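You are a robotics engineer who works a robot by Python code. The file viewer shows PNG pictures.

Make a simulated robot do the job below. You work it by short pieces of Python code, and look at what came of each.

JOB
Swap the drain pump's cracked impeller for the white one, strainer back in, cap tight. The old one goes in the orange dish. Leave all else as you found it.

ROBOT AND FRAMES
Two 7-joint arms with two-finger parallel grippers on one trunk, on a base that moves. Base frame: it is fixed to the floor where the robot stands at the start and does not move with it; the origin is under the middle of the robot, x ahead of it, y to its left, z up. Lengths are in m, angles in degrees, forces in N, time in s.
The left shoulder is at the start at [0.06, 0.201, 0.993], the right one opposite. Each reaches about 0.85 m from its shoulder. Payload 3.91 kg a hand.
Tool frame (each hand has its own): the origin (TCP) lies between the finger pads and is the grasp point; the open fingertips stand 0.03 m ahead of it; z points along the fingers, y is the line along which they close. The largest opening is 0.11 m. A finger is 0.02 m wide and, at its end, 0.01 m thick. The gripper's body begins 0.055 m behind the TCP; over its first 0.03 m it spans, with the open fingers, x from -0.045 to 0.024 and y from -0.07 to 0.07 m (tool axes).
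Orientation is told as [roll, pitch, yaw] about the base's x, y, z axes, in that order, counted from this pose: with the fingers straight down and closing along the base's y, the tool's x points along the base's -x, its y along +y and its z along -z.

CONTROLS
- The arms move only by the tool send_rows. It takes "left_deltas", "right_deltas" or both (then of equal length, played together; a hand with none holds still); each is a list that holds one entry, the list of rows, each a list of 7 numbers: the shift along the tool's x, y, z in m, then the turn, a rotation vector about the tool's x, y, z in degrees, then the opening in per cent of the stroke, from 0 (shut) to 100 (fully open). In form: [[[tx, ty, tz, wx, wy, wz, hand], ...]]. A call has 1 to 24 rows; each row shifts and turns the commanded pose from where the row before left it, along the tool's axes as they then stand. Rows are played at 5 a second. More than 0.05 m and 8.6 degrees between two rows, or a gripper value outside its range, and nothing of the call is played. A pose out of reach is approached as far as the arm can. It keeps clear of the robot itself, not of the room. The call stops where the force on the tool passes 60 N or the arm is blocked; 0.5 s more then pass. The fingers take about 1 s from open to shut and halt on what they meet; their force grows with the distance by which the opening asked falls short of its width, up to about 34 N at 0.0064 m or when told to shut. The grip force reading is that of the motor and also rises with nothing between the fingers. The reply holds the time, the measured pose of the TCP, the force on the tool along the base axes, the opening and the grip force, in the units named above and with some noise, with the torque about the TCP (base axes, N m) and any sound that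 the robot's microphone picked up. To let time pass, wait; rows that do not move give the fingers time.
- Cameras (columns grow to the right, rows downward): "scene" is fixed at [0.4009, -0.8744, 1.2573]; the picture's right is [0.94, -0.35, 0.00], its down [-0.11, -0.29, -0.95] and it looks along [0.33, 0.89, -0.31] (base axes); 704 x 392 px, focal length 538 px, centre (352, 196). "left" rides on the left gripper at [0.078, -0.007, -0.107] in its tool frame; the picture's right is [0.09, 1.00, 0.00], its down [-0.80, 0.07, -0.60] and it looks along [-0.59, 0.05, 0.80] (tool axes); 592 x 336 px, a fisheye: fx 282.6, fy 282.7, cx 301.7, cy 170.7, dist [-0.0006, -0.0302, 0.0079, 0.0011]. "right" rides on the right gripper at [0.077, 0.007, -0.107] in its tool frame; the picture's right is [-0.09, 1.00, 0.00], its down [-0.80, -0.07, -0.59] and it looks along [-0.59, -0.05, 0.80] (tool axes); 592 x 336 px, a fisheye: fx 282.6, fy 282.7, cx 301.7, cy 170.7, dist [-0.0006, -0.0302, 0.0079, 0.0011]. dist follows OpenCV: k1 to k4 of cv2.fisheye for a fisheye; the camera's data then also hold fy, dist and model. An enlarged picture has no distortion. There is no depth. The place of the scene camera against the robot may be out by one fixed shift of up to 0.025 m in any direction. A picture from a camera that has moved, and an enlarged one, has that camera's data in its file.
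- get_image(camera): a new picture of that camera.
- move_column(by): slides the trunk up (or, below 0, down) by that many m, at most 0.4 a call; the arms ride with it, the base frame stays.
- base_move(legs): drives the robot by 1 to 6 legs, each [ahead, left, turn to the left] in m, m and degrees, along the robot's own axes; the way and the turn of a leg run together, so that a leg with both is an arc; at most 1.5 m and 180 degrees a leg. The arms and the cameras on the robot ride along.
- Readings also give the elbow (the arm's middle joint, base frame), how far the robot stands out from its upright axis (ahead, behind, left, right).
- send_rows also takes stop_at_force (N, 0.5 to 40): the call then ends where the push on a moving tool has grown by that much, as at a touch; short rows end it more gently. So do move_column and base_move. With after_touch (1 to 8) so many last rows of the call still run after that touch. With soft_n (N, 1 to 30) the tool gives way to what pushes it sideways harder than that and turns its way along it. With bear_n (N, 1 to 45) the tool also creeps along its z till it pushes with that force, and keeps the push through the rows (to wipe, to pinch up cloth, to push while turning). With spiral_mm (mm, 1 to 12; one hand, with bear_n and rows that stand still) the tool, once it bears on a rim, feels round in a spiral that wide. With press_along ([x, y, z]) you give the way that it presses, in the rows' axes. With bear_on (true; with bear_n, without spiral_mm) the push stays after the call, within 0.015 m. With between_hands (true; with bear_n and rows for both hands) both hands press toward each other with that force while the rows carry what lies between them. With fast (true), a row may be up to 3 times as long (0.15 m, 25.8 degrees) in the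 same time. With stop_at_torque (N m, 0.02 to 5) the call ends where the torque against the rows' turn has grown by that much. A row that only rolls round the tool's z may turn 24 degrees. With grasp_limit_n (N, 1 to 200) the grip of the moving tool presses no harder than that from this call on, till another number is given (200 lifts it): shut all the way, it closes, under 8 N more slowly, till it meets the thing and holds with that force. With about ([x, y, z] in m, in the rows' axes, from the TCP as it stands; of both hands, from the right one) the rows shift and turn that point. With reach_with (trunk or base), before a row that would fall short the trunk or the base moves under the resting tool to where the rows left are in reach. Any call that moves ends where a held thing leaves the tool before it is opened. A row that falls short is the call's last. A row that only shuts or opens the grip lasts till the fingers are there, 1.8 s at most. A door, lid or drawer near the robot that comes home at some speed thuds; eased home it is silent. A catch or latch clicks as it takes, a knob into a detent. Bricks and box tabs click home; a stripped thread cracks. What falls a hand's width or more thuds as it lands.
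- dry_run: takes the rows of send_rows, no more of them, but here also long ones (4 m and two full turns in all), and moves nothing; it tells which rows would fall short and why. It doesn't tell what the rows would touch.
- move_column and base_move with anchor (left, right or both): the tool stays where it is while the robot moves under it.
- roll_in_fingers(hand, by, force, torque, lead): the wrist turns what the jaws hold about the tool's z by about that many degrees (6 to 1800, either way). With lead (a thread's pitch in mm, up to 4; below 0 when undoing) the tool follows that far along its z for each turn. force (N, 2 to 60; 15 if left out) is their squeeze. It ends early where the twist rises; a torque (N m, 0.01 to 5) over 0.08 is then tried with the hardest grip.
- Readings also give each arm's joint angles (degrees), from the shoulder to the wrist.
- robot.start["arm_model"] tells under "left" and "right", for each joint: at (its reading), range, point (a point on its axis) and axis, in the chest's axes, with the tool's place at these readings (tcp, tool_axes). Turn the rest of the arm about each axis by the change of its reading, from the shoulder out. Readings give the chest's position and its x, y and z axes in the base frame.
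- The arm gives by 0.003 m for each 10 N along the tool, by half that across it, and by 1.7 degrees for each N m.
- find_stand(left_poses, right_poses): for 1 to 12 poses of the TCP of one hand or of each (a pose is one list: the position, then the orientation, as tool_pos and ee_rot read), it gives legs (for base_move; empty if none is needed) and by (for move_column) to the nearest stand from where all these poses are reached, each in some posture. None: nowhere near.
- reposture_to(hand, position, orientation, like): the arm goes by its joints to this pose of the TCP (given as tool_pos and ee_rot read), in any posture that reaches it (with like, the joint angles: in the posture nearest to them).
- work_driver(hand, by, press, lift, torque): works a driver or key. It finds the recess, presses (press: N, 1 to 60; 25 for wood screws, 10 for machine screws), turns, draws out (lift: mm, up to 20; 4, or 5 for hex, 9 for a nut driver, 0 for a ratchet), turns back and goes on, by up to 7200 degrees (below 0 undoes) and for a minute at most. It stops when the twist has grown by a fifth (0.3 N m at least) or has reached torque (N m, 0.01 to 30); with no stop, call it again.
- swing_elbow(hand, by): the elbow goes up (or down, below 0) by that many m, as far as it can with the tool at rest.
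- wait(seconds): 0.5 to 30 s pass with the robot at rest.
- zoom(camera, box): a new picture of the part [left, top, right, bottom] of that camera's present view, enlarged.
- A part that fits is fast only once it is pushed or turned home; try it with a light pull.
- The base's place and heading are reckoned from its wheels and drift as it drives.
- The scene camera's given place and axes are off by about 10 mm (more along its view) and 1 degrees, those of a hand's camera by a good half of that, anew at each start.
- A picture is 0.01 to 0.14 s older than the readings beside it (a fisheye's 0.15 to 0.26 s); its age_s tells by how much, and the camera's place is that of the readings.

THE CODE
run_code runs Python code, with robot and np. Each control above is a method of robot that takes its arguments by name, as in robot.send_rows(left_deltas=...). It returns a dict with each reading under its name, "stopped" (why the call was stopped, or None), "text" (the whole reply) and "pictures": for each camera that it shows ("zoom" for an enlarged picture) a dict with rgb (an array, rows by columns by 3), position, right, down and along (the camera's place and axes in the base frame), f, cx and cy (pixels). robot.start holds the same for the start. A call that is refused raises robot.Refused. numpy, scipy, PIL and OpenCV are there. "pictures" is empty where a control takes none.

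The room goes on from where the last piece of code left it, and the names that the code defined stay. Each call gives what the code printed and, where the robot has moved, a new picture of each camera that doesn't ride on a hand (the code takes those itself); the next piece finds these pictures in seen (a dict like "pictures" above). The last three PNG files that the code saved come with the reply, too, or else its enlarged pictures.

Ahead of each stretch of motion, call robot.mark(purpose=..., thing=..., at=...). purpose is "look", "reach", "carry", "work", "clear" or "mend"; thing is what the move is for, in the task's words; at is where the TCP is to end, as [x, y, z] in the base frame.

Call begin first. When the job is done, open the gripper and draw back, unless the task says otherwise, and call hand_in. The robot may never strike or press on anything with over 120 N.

Request:
begin()

```text
The code runs in /workdir/runs/start0.
clock: 0.0
left_tool_pos: [0.4035, 0.3669, 1.0573]
left_ee_rot: [0.0, 0.2, 0.0]
left_contact_force: [0.1, 0.7, -0.1]
left_wrist_torque: [0.0, -0.02, 0.0]
left_opening: 0.1099
left_gripper_force: 0.1
left_joint angles: [10.1, 6.2, -0.4, 88.6, -19.9, 81.8, -8.2]
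left_elbow: [0.0959, 0.324, 1.3081]
right_tool_pos: [0.4428, -0.0427, 1.0546]
right_ee_rot: [-0.1, 0.1, 0.0]
right_contact_force: [0.1, -0.1, -0.3]
right_wrist_torque: [-0.03, 0.03, -0.01]
right_opening: 0.1101
right_gripper_force: 0.2
right_joint angles: [-29.6, 27.5, 3.6, 81.8, -18.6, 82.4, 37.4]
right_elbow: [0.1965, -0.2292, 1.301]
trunk travel left (down, up): [-0.437, 0.153]
robot x, y, heading: [-0.001, 0.0015, -0.1]
stands out: [0.496, 0.287, 0.438, 0.304]
chest position: [0.0009, 0.0013, 0.9935]
chest axes: [[1.0, 0.0, -0.0016], [0.0, 1.0, -0.0007], [0.0016, 0.0007, 1.0]]
at 0 s; pictures: scene
```

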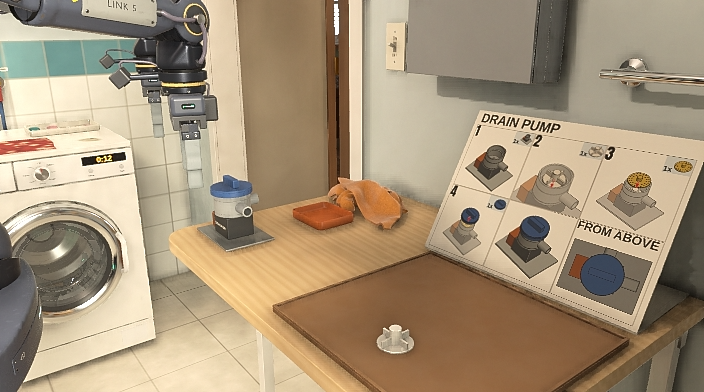

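```python
from PIL import Image
import json
def save(p,name): Image.fromarray(np.asarray(p['rgb']).astype('uint8')).save(name)
print({k:v for k,v in robot.start.items() if k not in('pictures','text')})
for k,p in robot.start['pictures'].items(): print(k,{a:b for a,b in p.items() if a!='rgb'})
Z={}
for n,b in [('pump',[185,165,295,260]),('sheet',[420,105,704,335]),('imp',[360,310,430,365])]:
    r=robot.zoom(camera='scene',box=b); Z[n]=r['pictures']['zoom']; save(Z[n],n+'.png'); print(n,Z[n]['rgb'].shape,{a:b for a,b in Z[n].items() if a!='rgb'})
```

```text
{'stopped': None, 'clock': 0.0, 'left_tool_pos': [0.4035, 0.3669, 1.0573], 'left_ee_rot': [0.0, 0.2, 0.0], 'left_contact_force': [0.1, 0.7, -0.1], 'left_wrist_torque': [0.0, -0.02, 0.0], 'left_opening': 0.1099, 'left_gripper_force': 0.1, 'left_joint angles': [10.1, 6.2, -0.4, 88.6, -19.9, 81.8, -8.2], 'left_elbow': [0.0959, 0.324, 1.3081], 'right_tool_pos': [0.4428, -0.0427, 1.0546], 'right_ee_rot': [-0.1, 0.1, 0.0], 'right_contact_force': [0.1, -0.1, -0.3], 'right_wrist_torque': [-0.03, 0.03, -0.01], 'right_opening': 0.1101, 'right_gripper_force': 0.2, 'right_joint angles': [-29.6, 27.5, 3.6, 81.8, -18.6, 82.4, 37.4], 'right_elbow': [0.1965, -0.2292, 1.301], 'trunk travel left (down, up)': [-0.437, 0.153], 'robot x, y, heading': [-0.001, 0.0015, -0.1], 'stands out': [0.496, 0.287, 0.438, 0.304], 'chest position': [0.0009, 0.0013, 0.9935], 'chest axes': [[1.0, 0.0, -0.0016], [0.0, 1.0, -0.0007], [0.0016, 0.0007, 1.0]], 'arm_model': {'left': {'at': [10.14, 6.23, -0.38, 88.6, -19.87, 81.83, -8.25], 'range': [[-129.0, 129.0], [-84.0, 118.0], [-147.0, 147.0], [2.0, 152.0], [-164.0, 164.0], [-115.0, 115.0], [-172.0, 172.0]], 'point': [[0.0587, 0.1456, -0.1508], [0.0584, 0.2007, 0.0005], [0.0691, 0.237, 0.0945], [0.0941, 0.3218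, 0.314], [0.1919, 0.336, 0.3001], [0.3998, 0.3661, 0.2704], [0.3999, 0.3662, 0.2004]], 'axis': [[-0.0015, 0.3422, 0.9396], [-0.1756, 0.9249, -0.3372], [-0.1054, -0.3582, -0.9277], [-0.182, 0.9241, -0.3361], [-0.9799, -0.1421, 0.1399], [-0.1434, 0.9897, 0.0004], [-0.0022, -0.0007, 1.0]], 'slides': [False, False, False, False, False, False, False], 'tcp': [0.4002, 0.3663, 0.0654], 'tool_axes': [[-1.0, 0.0, -0.0022], [0.0, 1.0, 0.0007], [0.0022, 0.0007, -1.0]]}, 'right': {'at': [-29.62, 27.53, 3.64, 81.75, -18.59, 82.44, 37.38], 'range': [[-129.0, 129.0], [-84.0, 118.0], [-147.0, 147.0], [2.0, 152.0], [-164.0, 164.0], [-115.0, 115.0], [-172.0, 172.0]], 'point': [[0.0587, -0.1468, -0.151], [0.0584, -0.2021, 0.0002], [0.099, -0.2112, 0.0926], [0.1938, -0.2326, 0.3084], [0.2725, -0.1725, 0.2955], [0.4397, -0.0448, 0.2681], [0.4398, -0.0448, 0.1981]], 'axis': [[0.0015, 0.3436, -0.9391], [-0.4947, 0.8164, 0.2979], [0.4004, -0.0901, 0.9119], [-0.5427, 0.7785, 0.3152], [0.7881, 0.6018, -0.1293], [-0.607, 0.7947, -0.0009], [0.0024, 0.0007, -1.0]], 'slides': [False, False, False, False, False, False, False], 'tcp': [0.4402, -0.0447, 0.0631], 'tool_axes': [[-1.0, 0.0001, -0.0024], [0.0001, 1.0, 0.0007], [0.0024, 0.0007, -1.0]]}}}
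scene {'position': array([ 0.4009, -0.8744,  1.2573]), 'right': array([ 0.9365, -0.3506,  0.    ]), 'down': array([-0.1074, -0.2869, -0.9519]), 'along': array([ 0.3338,  0.8915, -0.3064]), 'f': 538.5, 'cx': 352.0, 'cy': 196.0, 'age_s': 0.049}
right {'position': array([ 0.3652, -0.0362,  1.1607]), 'right': array([ 0.088 ,  0.9961, -0.0012]), 'down': array([ 0.8012, -0.0701,  0.5942]), 'along': array([ 0.5917, -0.0532, -0.8043]), 'f': 282.6, 'cx': 301.7, 'cy': 170.7, 'fy': 282.7, 'dist': array([-0.0006, -0.0302,  0.0079,  0.0011]), 'model': 'fisheye', 'age_s': 0.234}
left {'position': array([0.3278, 0.3621, 1.1637]), 'right': array([-8.670e-02,  9.962e-01, -9.000e-04]), 'down': array([0.8009, 0.0703, 0.5948]), 'along': array([ 0.5926,  0.0509, -0.8039]), 'f': 282.6, 'cx': 301.7, 'cy': 170.7, 'fy': 282.7, 'dist': array([-0.0006, -0.0302,  0.0079,  0.0011]), 'model': 'fisheye', 'age_s': 0.211}
pump (392, 704, 3) {'position': array([ 0.4009, -0.8744,  1.2573]), 'right': array([ 0.9365, -0.3506,  0.    ]), 'down': array([-0.1074, -0.2869, -0.9519]), 'along': array([ 0.3338,  0.8915, -0.3064]), 'f': 2222.0, 'cx': 814.1, 'cy': 127.9, 'age_s': 0.049}
sheet (392, 704, 3) {'position': array([ 0.4009, -0.8744,  1.2573]), 'right': array([ 0.9365, -0.3506,  0.    ]), 'down': array([-0.1074, -0.2869, -0.9519]), 'along': array([ 0.3338,  0.8915, -0.3064]), 'f': 917.8, 'cx': 104.1, 'cy': 155.1, 'age_s': 0.049}
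imp (392, 704, 3) {'position': array([ 0.4009, -0.8744,  1.2573]), 'right': array([ 0.9365, -0.3506,  0.    ]), 'down': array([-0.1074, -0.2869, -0.9519]), 'along': array([ 0.3338,  0.8915, -0.3064]), 'f': 3838.1, 'cx': 45.5, 'cy': -812.5, 'age_s': 0.049}
at 0 s; pictures: pump.png, sheet.png, imp.png
```

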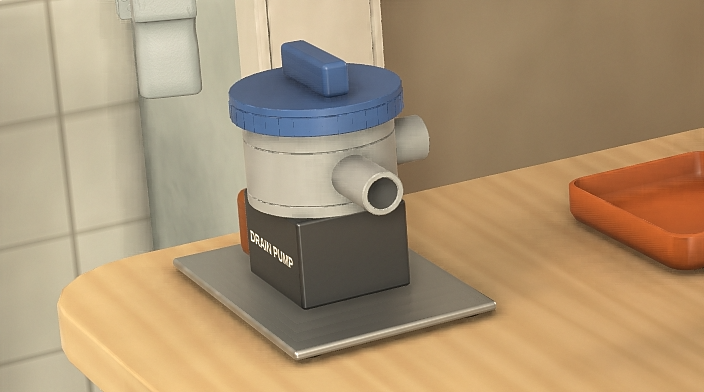

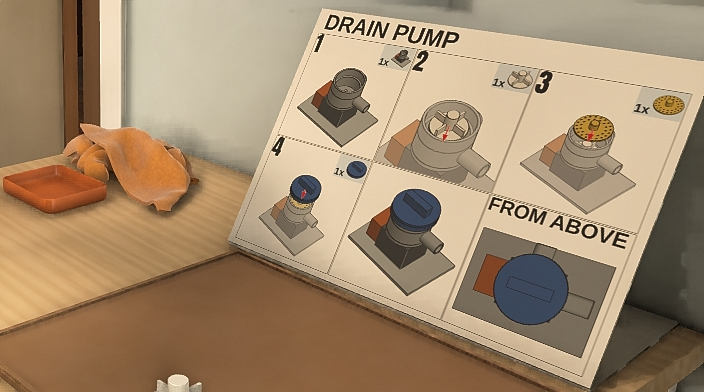

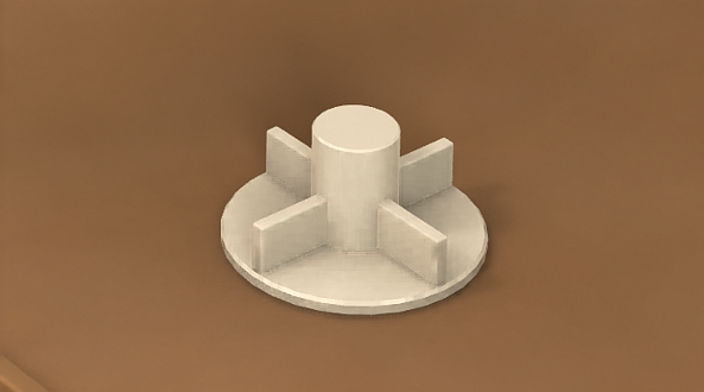

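```python
for n,b in [('s1',[455,122,615,222]),('s2',[575,135,704,240]),('s3',[430,185,580,290])]:
    r=robot.zoom(camera='scene',box=b); Z[n]=r['pictures']['zoom']; save(Z[n],n+'.png')
```

```text
at 0 s; pictures: s1.png, s2.png, s3.png
```

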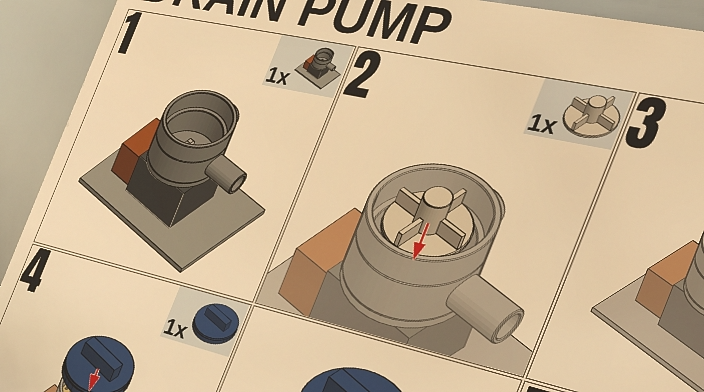

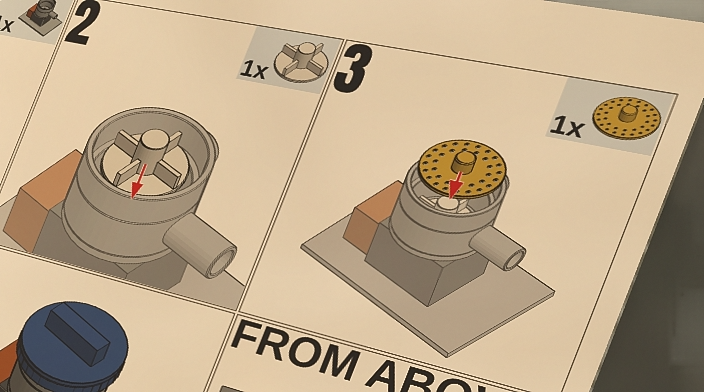

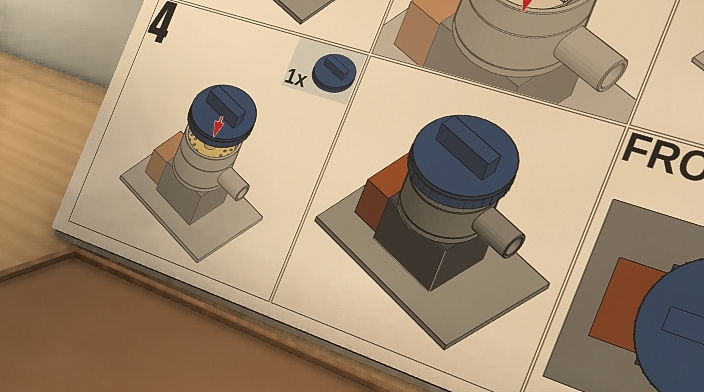

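```python
S0={}
for c in ['left','right']:
    S0[c]=robot.get_image(camera=c)['pictures'][c]
    Image.fromarray(S0[c]['rgb']).resize((1184,672),Image.LANCZOS).save(c+'.png')
```

```text
at 0 s; pictures: left.png, right.png
```

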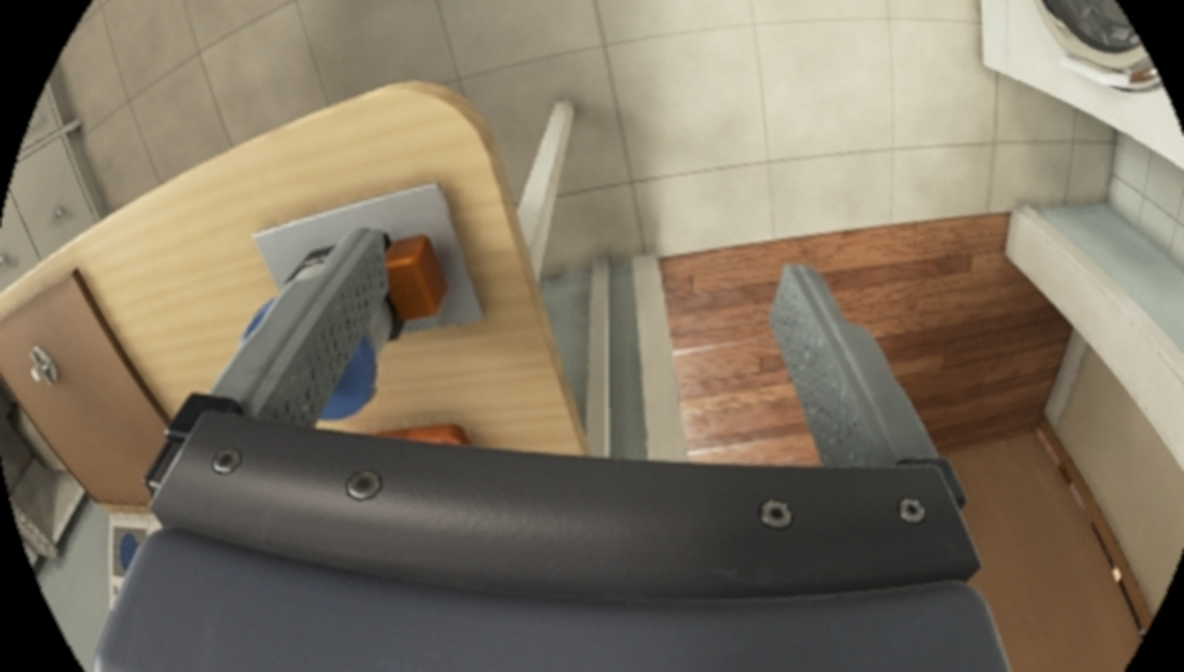

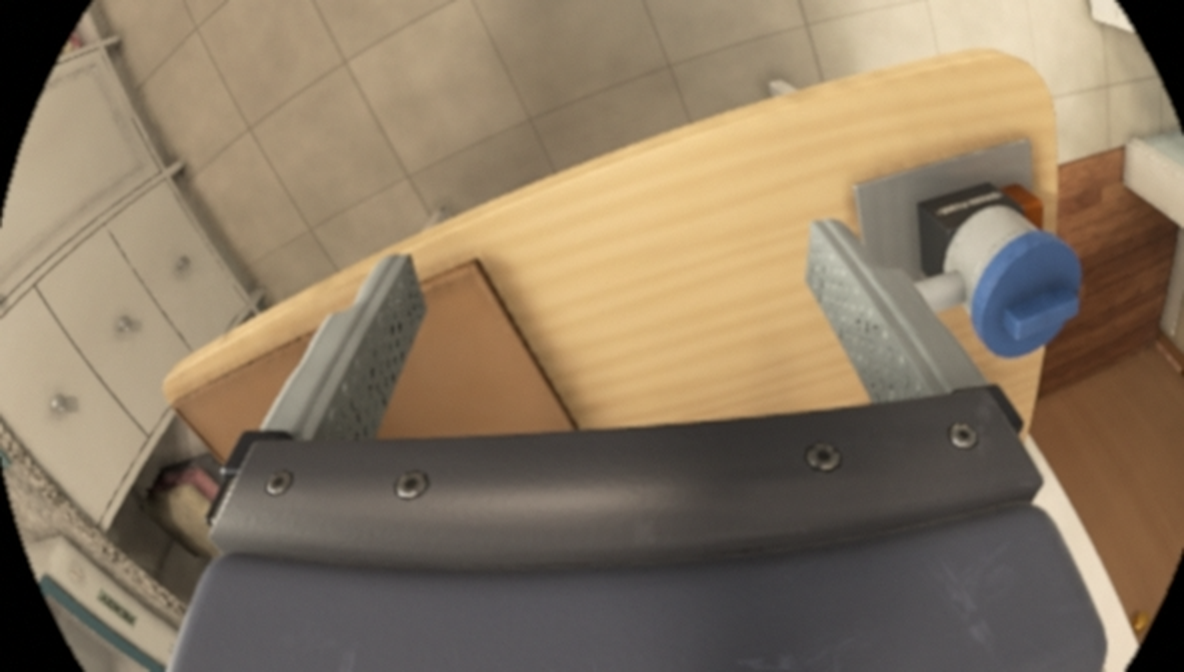

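```python
for n,c,b in [('rp','right',[415,60,555,190]),('lp','left',[110,80,260,220]),('li','left',[0,130,90,260])]:
    r=robot.zoom(camera=c,box=b); Z[n]=r['pictures']['zoom']; Image.fromarray(Z[n]['rgb']).resize((1184,672),Image.LANCZOS).save(n+'.png'); print(n,Z[n]['rgb'].shape,{a:b for a,b in Z[n].items() if a!='rgb'})
```

```text
rp (592, 592, 3) {'position': array([ 0.3652, -0.0362,  1.1607]), 'right': array([ 0.088 ,  0.9961, -0.0012]), 'down': array([ 0.8012, -0.0701,  0.5942]), 'along': array([ 0.5917, -0.0532, -0.8043]), 'f': 590.8, 'cx': -251.3, 'cy': 450.8, 'age_s': 0.234}
lp (592, 592, 3) {'position': array([0.3278, 0.3621, 1.1637]), 'right': array([-8.670e-02,  9.962e-01, -9.000e-04]), 'down': array([0.8009, 0.0703, 0.5948]), 'along': array([ 0.5926,  0.0509, -0.8039]), 'f': 839.7, 'cx': 716.9, 'cy': 376.3, 'age_s': 0.211}
li (592, 592, 3) {'position': array([0.3278, 0.3621, 1.1637]), 'right': array([-8.670e-02,  9.962e-01, -9.000e-04]), 'down': array([0.8009, 0.0703, 0.5948]), 'along': array([ 0.5926,  0.0509, -0.8039]), 'f': 245.3, 'cx': 525.8, 'cy': 65.8, 'age_s': 0.211}
at 0 s; pictures: rp.png, lp.png, li.png
```

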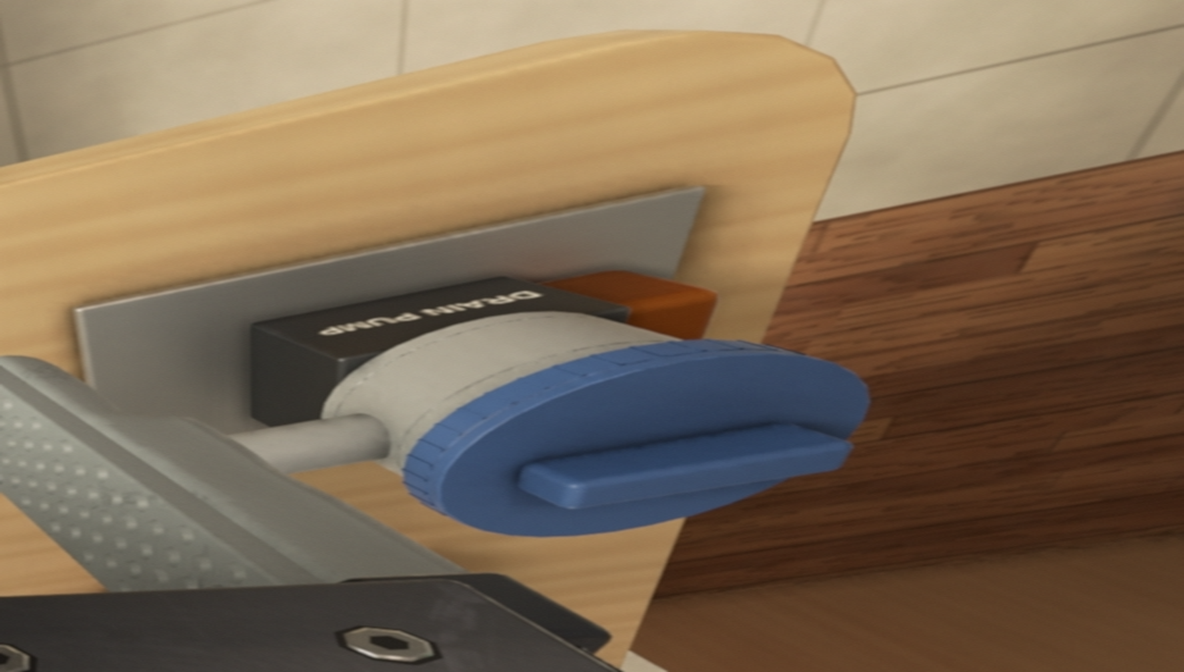

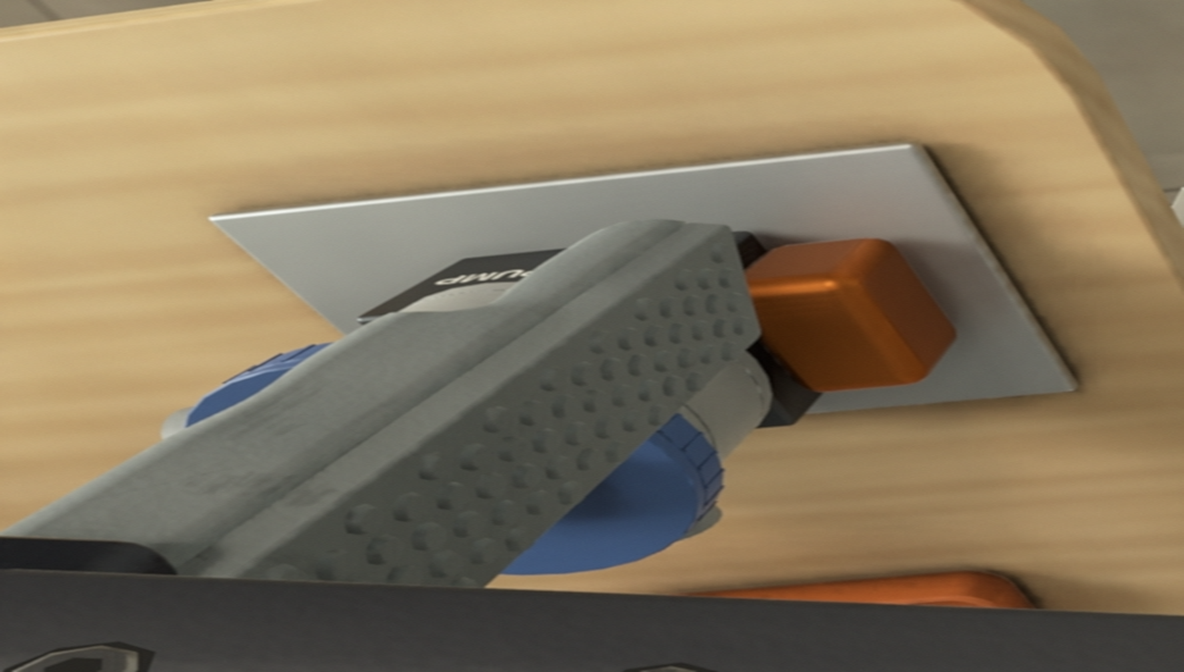

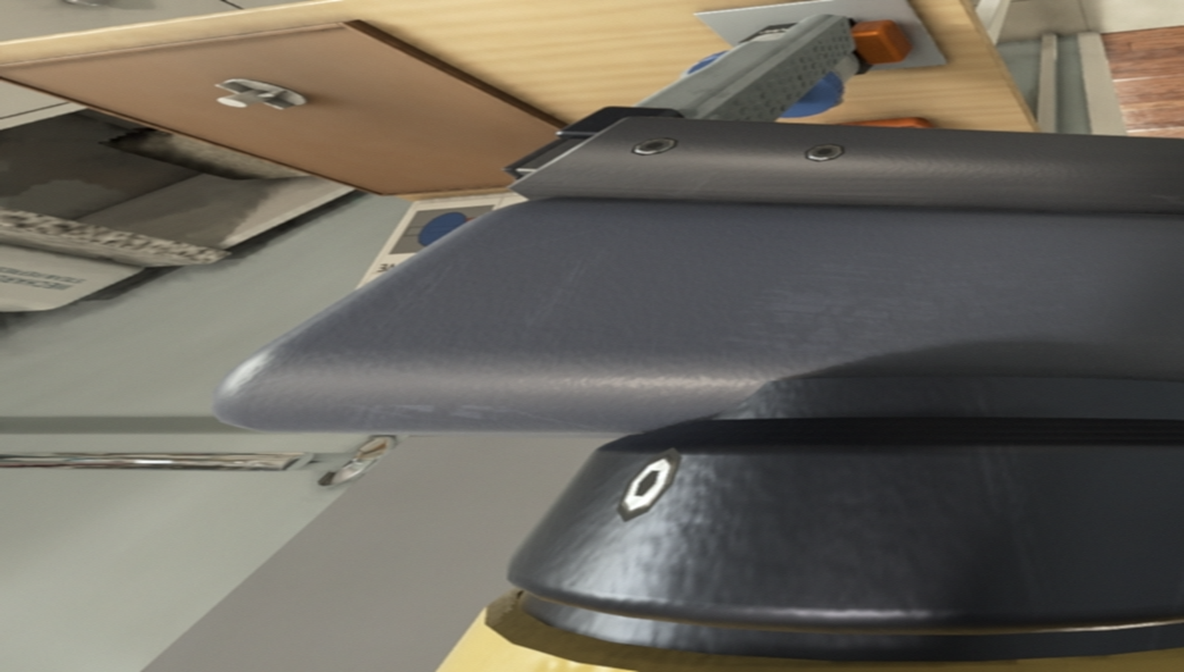

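```python
import cv2
from scipy.spatial.transform import Rotation as Rot
def ray(p,u,v):
    if p.get('model')=='fisheye':
        K=np.array([[p['f'],0,p['cx']],[0,p['fy'],p['cy']],[0,0,1]])
        x,y=cv2.fisheye.undistortPoints(np.array([[[u,v]]],float),K,np.array(p['dist'],float))[0,0]
    else: x=(u-p['cx'])/p['f']; y=(v-p['cy'])/p['f']
    d=np.array(p['along'])+x*np.array(p['right'])+y*np.array(p['down'])
    return np.array(p['position']),d/np.linalg.norm(d)
def proj(p,X):
    d=np.atleast_2d(X)-np.array(p['position'])
    c=np.stack([d@np.array(p['right']),d@np.array(p['down']),d@np.array(p['along'])],1)
    if p.get('model')=='fisheye':
        r=np.hypot(c[:,0],c[:,1]); th=np.arctan2(r,c[:,2]); k=p['dist']
        td=th*(1+k[0]*th**2+k[1]*th**4+k[2]*th**6+k[3]*th**8)
        return np.stack([p['cx']+p['f']*td*c[:,0]/r,p['cy']+p['fy']*td*c[:,1]/r],1)
    return np.stack([p['cx']+p['f']*c[:,0]/c[:,2],p['cy']+p['f']*c[:,1]/c[:,2]],1)
def tri(*rs):
    A=np.zeros((3,3));b=np.zeros(3)
    for o,d in rs:
        M=np.eye(3)-np.outer(d,d);A+=M;b+=M@o
    X=np.linalg.solve(A,b)
    return X.round(4),[round(float(np.linalg.norm(np.cross(X-o,d))),4) for o,d in rs]
def onz(r,z):
    o,d=r; return (o+d*(z-o[2])/d[2]).round(4)
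st=lambda n,U,V: ray(Z[n],U/2,V*592/672)
print('A',tri(st('rp',76,309),st('lp',211,217)),tri(st('rp',76,309),st('lp',211,217),ray(Z['pump'],296,355)))
print('B',tri(st('rp',703,187),st('lp',914,145)),tri(st('rp',703,187),st('lp',914,145),ray(Z['pump'],174,260)))
print('bar near',tri(st('rp',572,493),ray(Z['pump'],334,66)))
print('bar far',tri(st('rp',848,453),ray(Z['pump'],292,42)))
print('imp top',tri(st('li',232,102),ray(Z['imp'],356,128)))
sc=robot.start['pictures']['scene']
print('tray corner',tri(ray(S0['right'],477/2,260/2),ray(sc,273,306),ray(S0['left'],78/2,270/2)))
```

```text
A (array([0.4975, 0.1166, 0.831 ]), [0.0008, 0.0008]) (array([0.5023, 0.1165, 0.8308]), [0.0052, 0.0036, 0.0087])
B (array([0.4563, 0.2671, 0.8291]), [0.002, 0.002]) (array([0.4604, 0.2673, 0.8298]), [0.0062, 0.0022, 0.0083])
bar near (array([0.543 , 0.1919, 0.9465]), [0.0068, 0.0068])
bar far (array([0.5294, 0.243 , 0.9465]), [0.0072, 0.0072])
imp top (array([ 0.6717, -0.3017,  0.8615]), [0.0085, 0.0085])
tray corner (array([ 0.5376, -0.1351,  0.8327]), [0.0052, 0.0108, 0.0059])
at 0 s; pictures: none, as the robot has not moved
```

```python
for n,b in [('s1a',[470,138,520,180]),('s4',[555,235,665,310]),('pump2',[200,170,265,225])]:
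    r=robot.zoom(camera='scene',box=b); Z[n]=r['pictures']['zoom']; Image.fromarray(Z[n]['rgb']).resize((1408,784),Image.LANCZOS).save(n+'.png')
```

```text
at 0 s; pictures: s1a.png, s4.png, pump2.png
```

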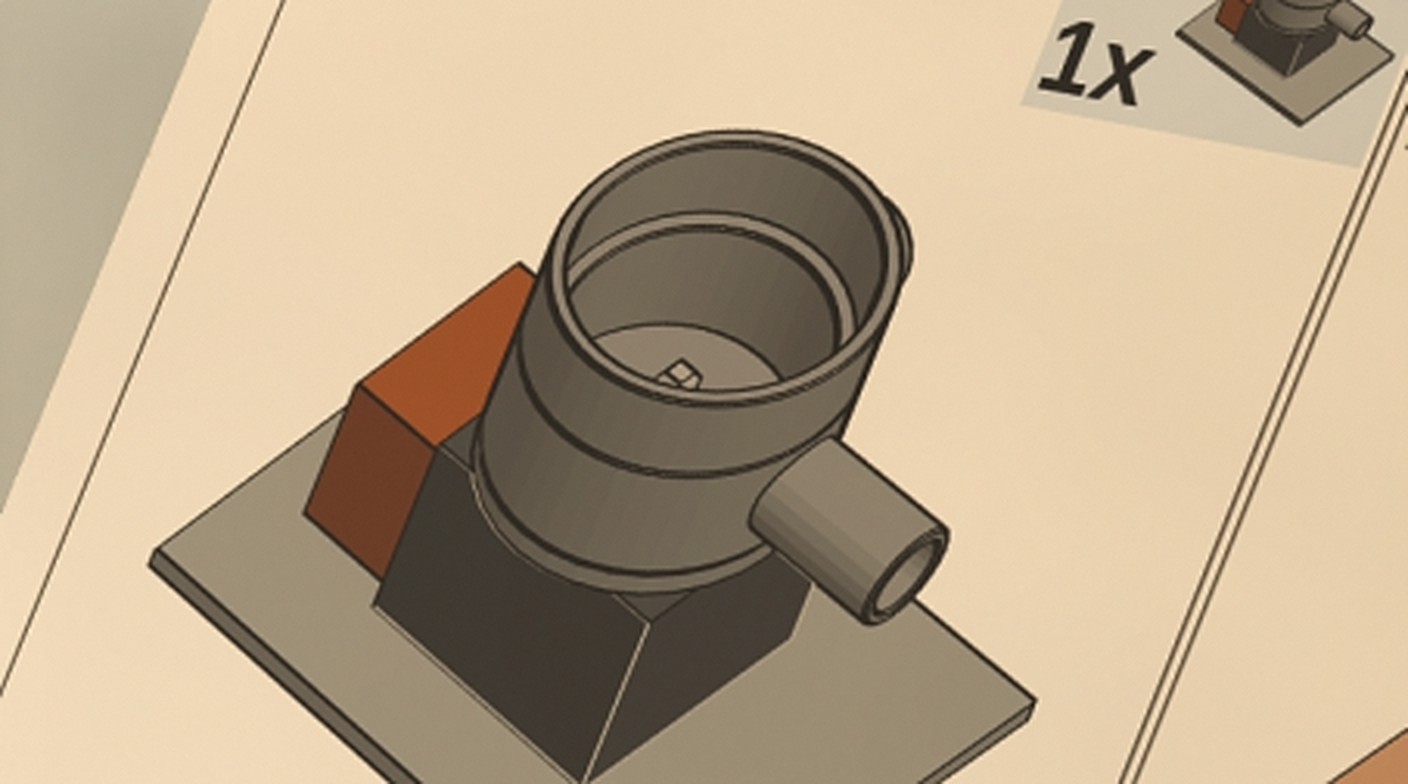

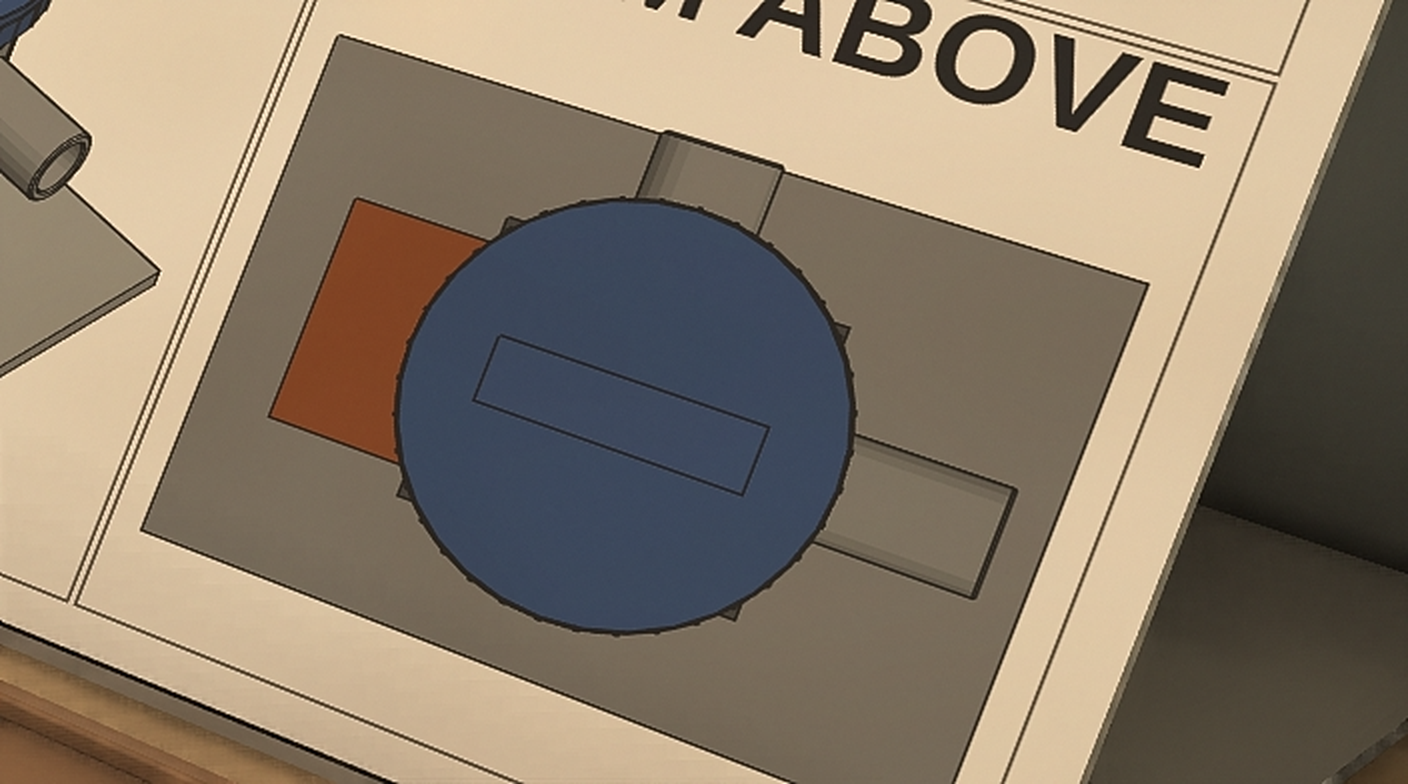

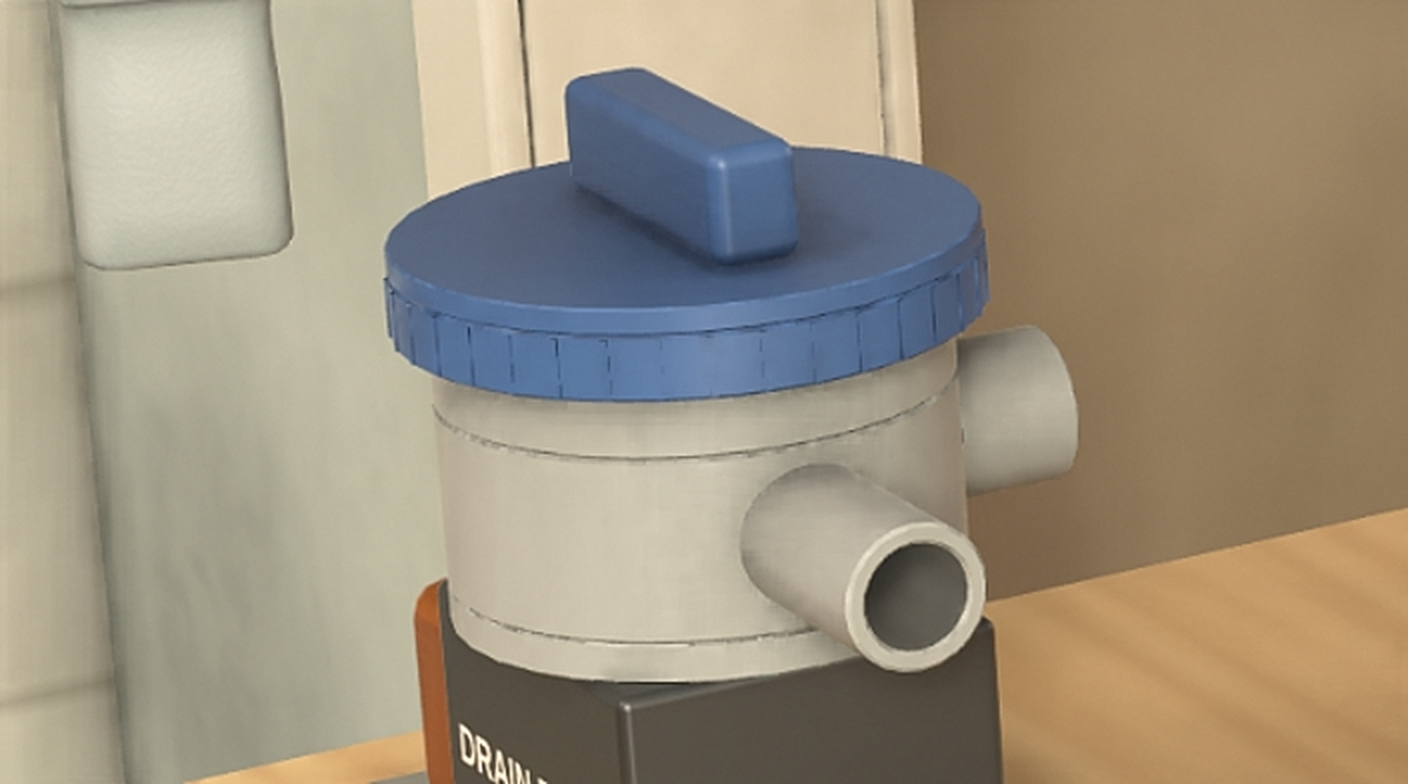

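```python
from PIL import ImageDraw
def show(p,name,pts=[],lines=[],s=2):
    im=Image.fromarray(np.asarray(p['rgb'])); im=im.resize((im.width*s,im.height*s),Image.LANCZOS); d=ImageDraw.Draw(im)
    for X in pts:
        u,v=(proj(p,X)[0])*s; d.line([u-6,v,u+6,v],fill='red'); d.line([u,v-6,u,v+6],fill='red')
    for L in lines:
        q=proj(p,np.array(L))*s; d.line([tuple(a) for a in q],fill='lime')
    im.save(name+'.png')
def zm(n,c,b,**k):
    Z[n]=robot.zoom(camera=c,box=[int(x) for x in b])['pictures']['zoom']; show(Z[n],n,**k); return Z[n]
R0=np.diag([-1.,1,-1])
def Rm(rpy): return Rot.from_euler('xyz',rpy,degrees=True).as_matrix()@R0
def fing(pos,rpy,op):
    R=Rm(rpy);L=[]
    for s in(-1,1):
        L.append([np.array(pos)+R@np.array([x,s*y,0.03]) for x,y in[(-.01,op/2),(.01,op/2),(.01,op/2+.01),(-.01,op/2+.01),(-.01,op/2)]])
    return L
s=robot.start
L=fing(s['left_tool_pos'],s['left_ee_rot'],.11)+fing(s['right_tool_pos'],s['right_ee_rot'],.11)
zm('f0','scene',[120,90,240,200],lines=L)
show(S0['left'],'l',lines=L[:2]);show(S0['right'],'r',lines=L[2:])
```

```text
at 0 s; pictures: f0.png, l.png, r.png
```

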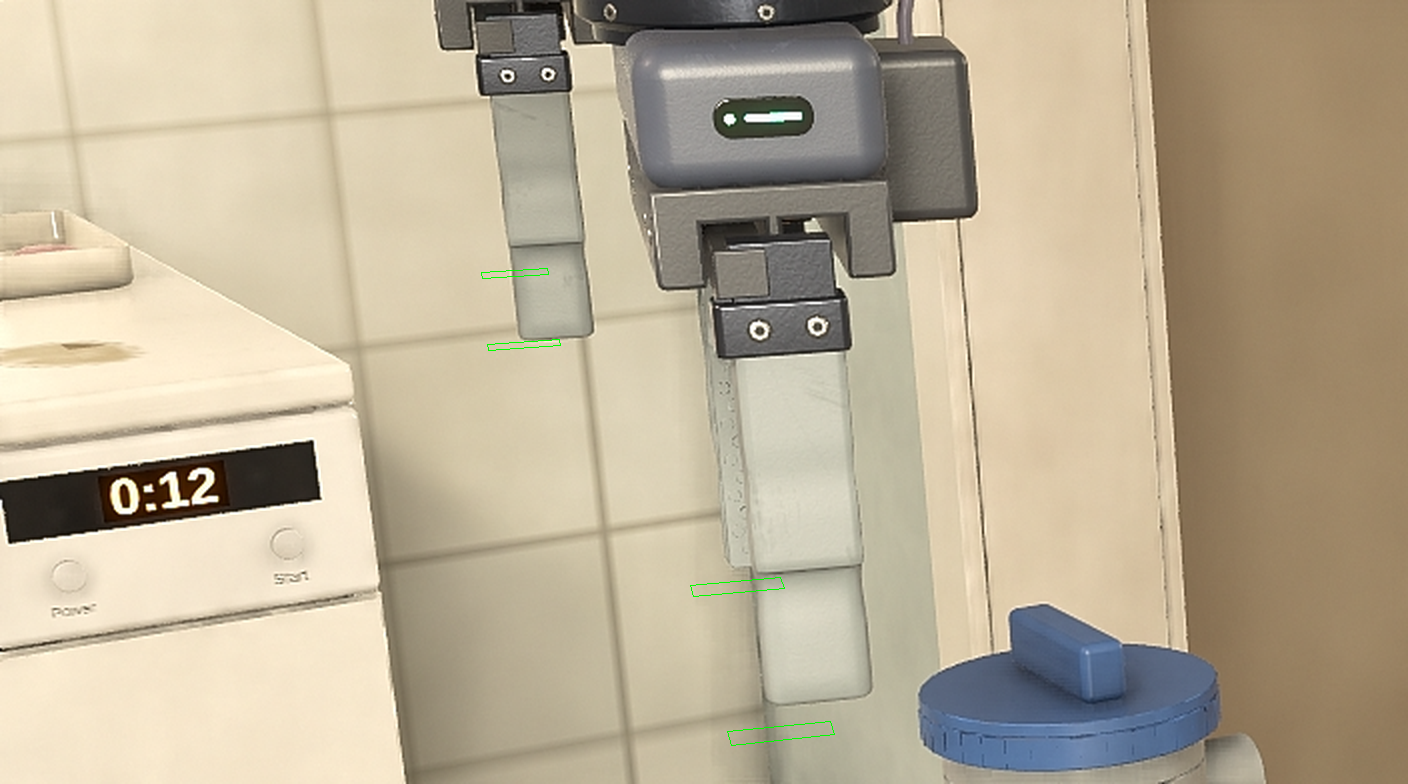

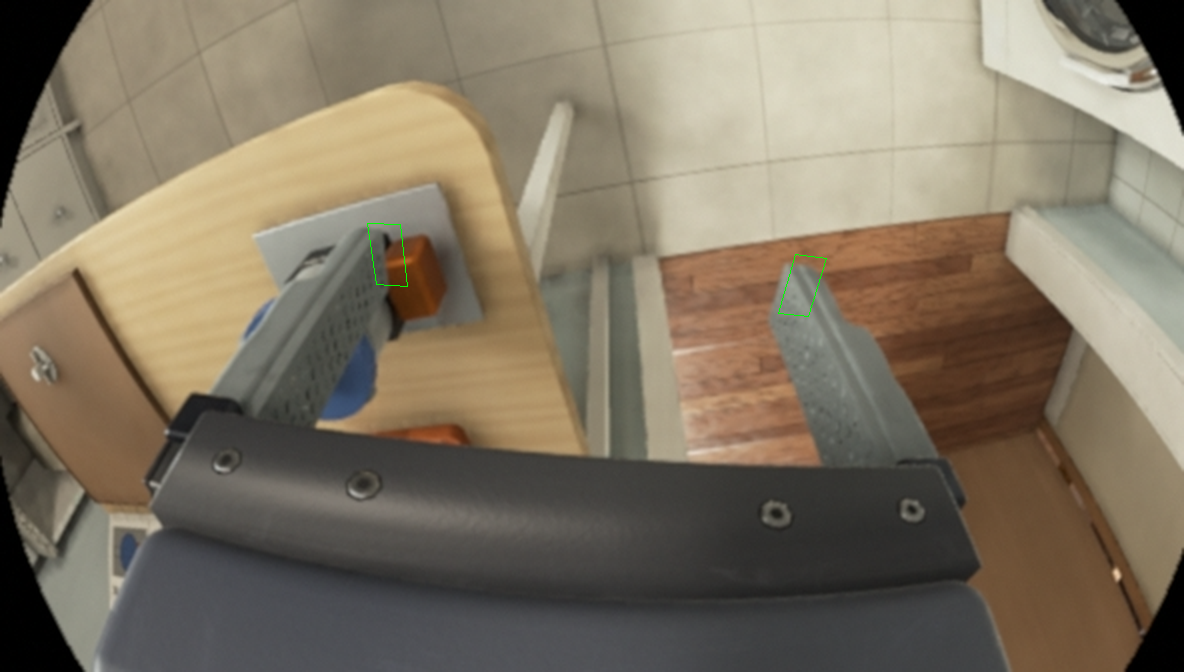

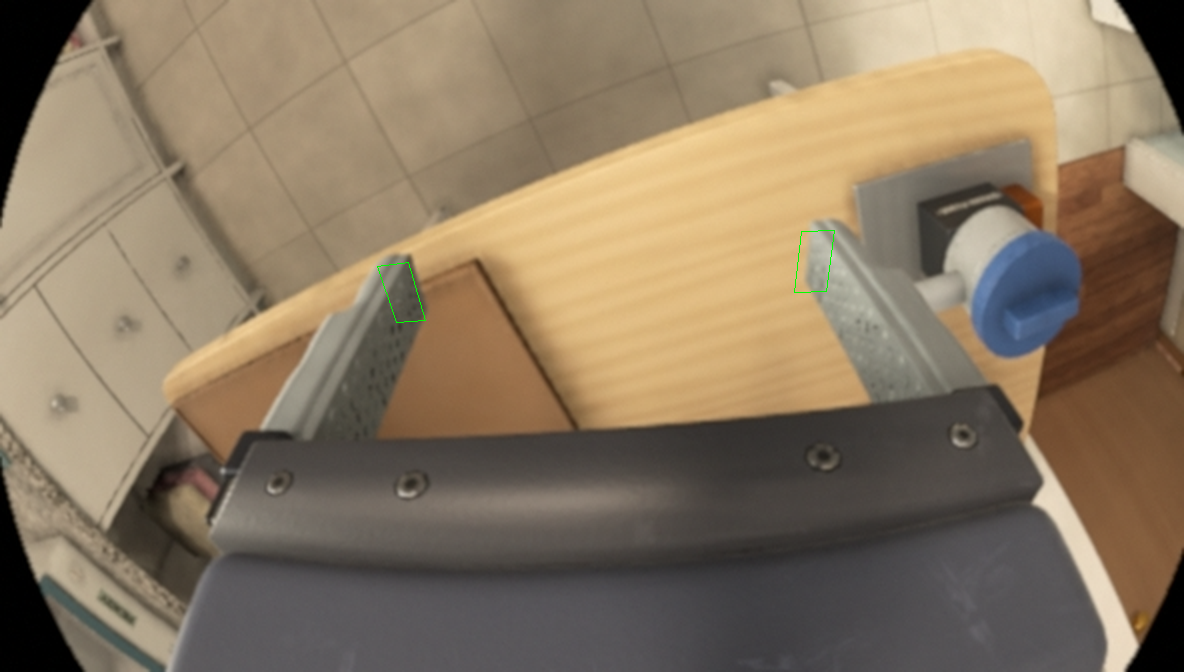

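```python
zm('lf1','left',[150,95,220,165]);zm('lf2','left',[370,115,440,185]);zm('lf3','left',[70,40,500,300])
for n in ['lf1','lf2','lf3']: print(Z[n]['f'],Z[n]['cx'],Z[n]['cy'],Z[n]['rgb'].shape)
```

```text
1862.3 1145.8 601.1 (592, 592, 3)
2002.8 -494.3 459.3 (592, 592, 3)
269.5 334.9 297.1 (592, 592, 3)
at 0 s; pictures: lf1.png, lf2.png, lf3.png
```

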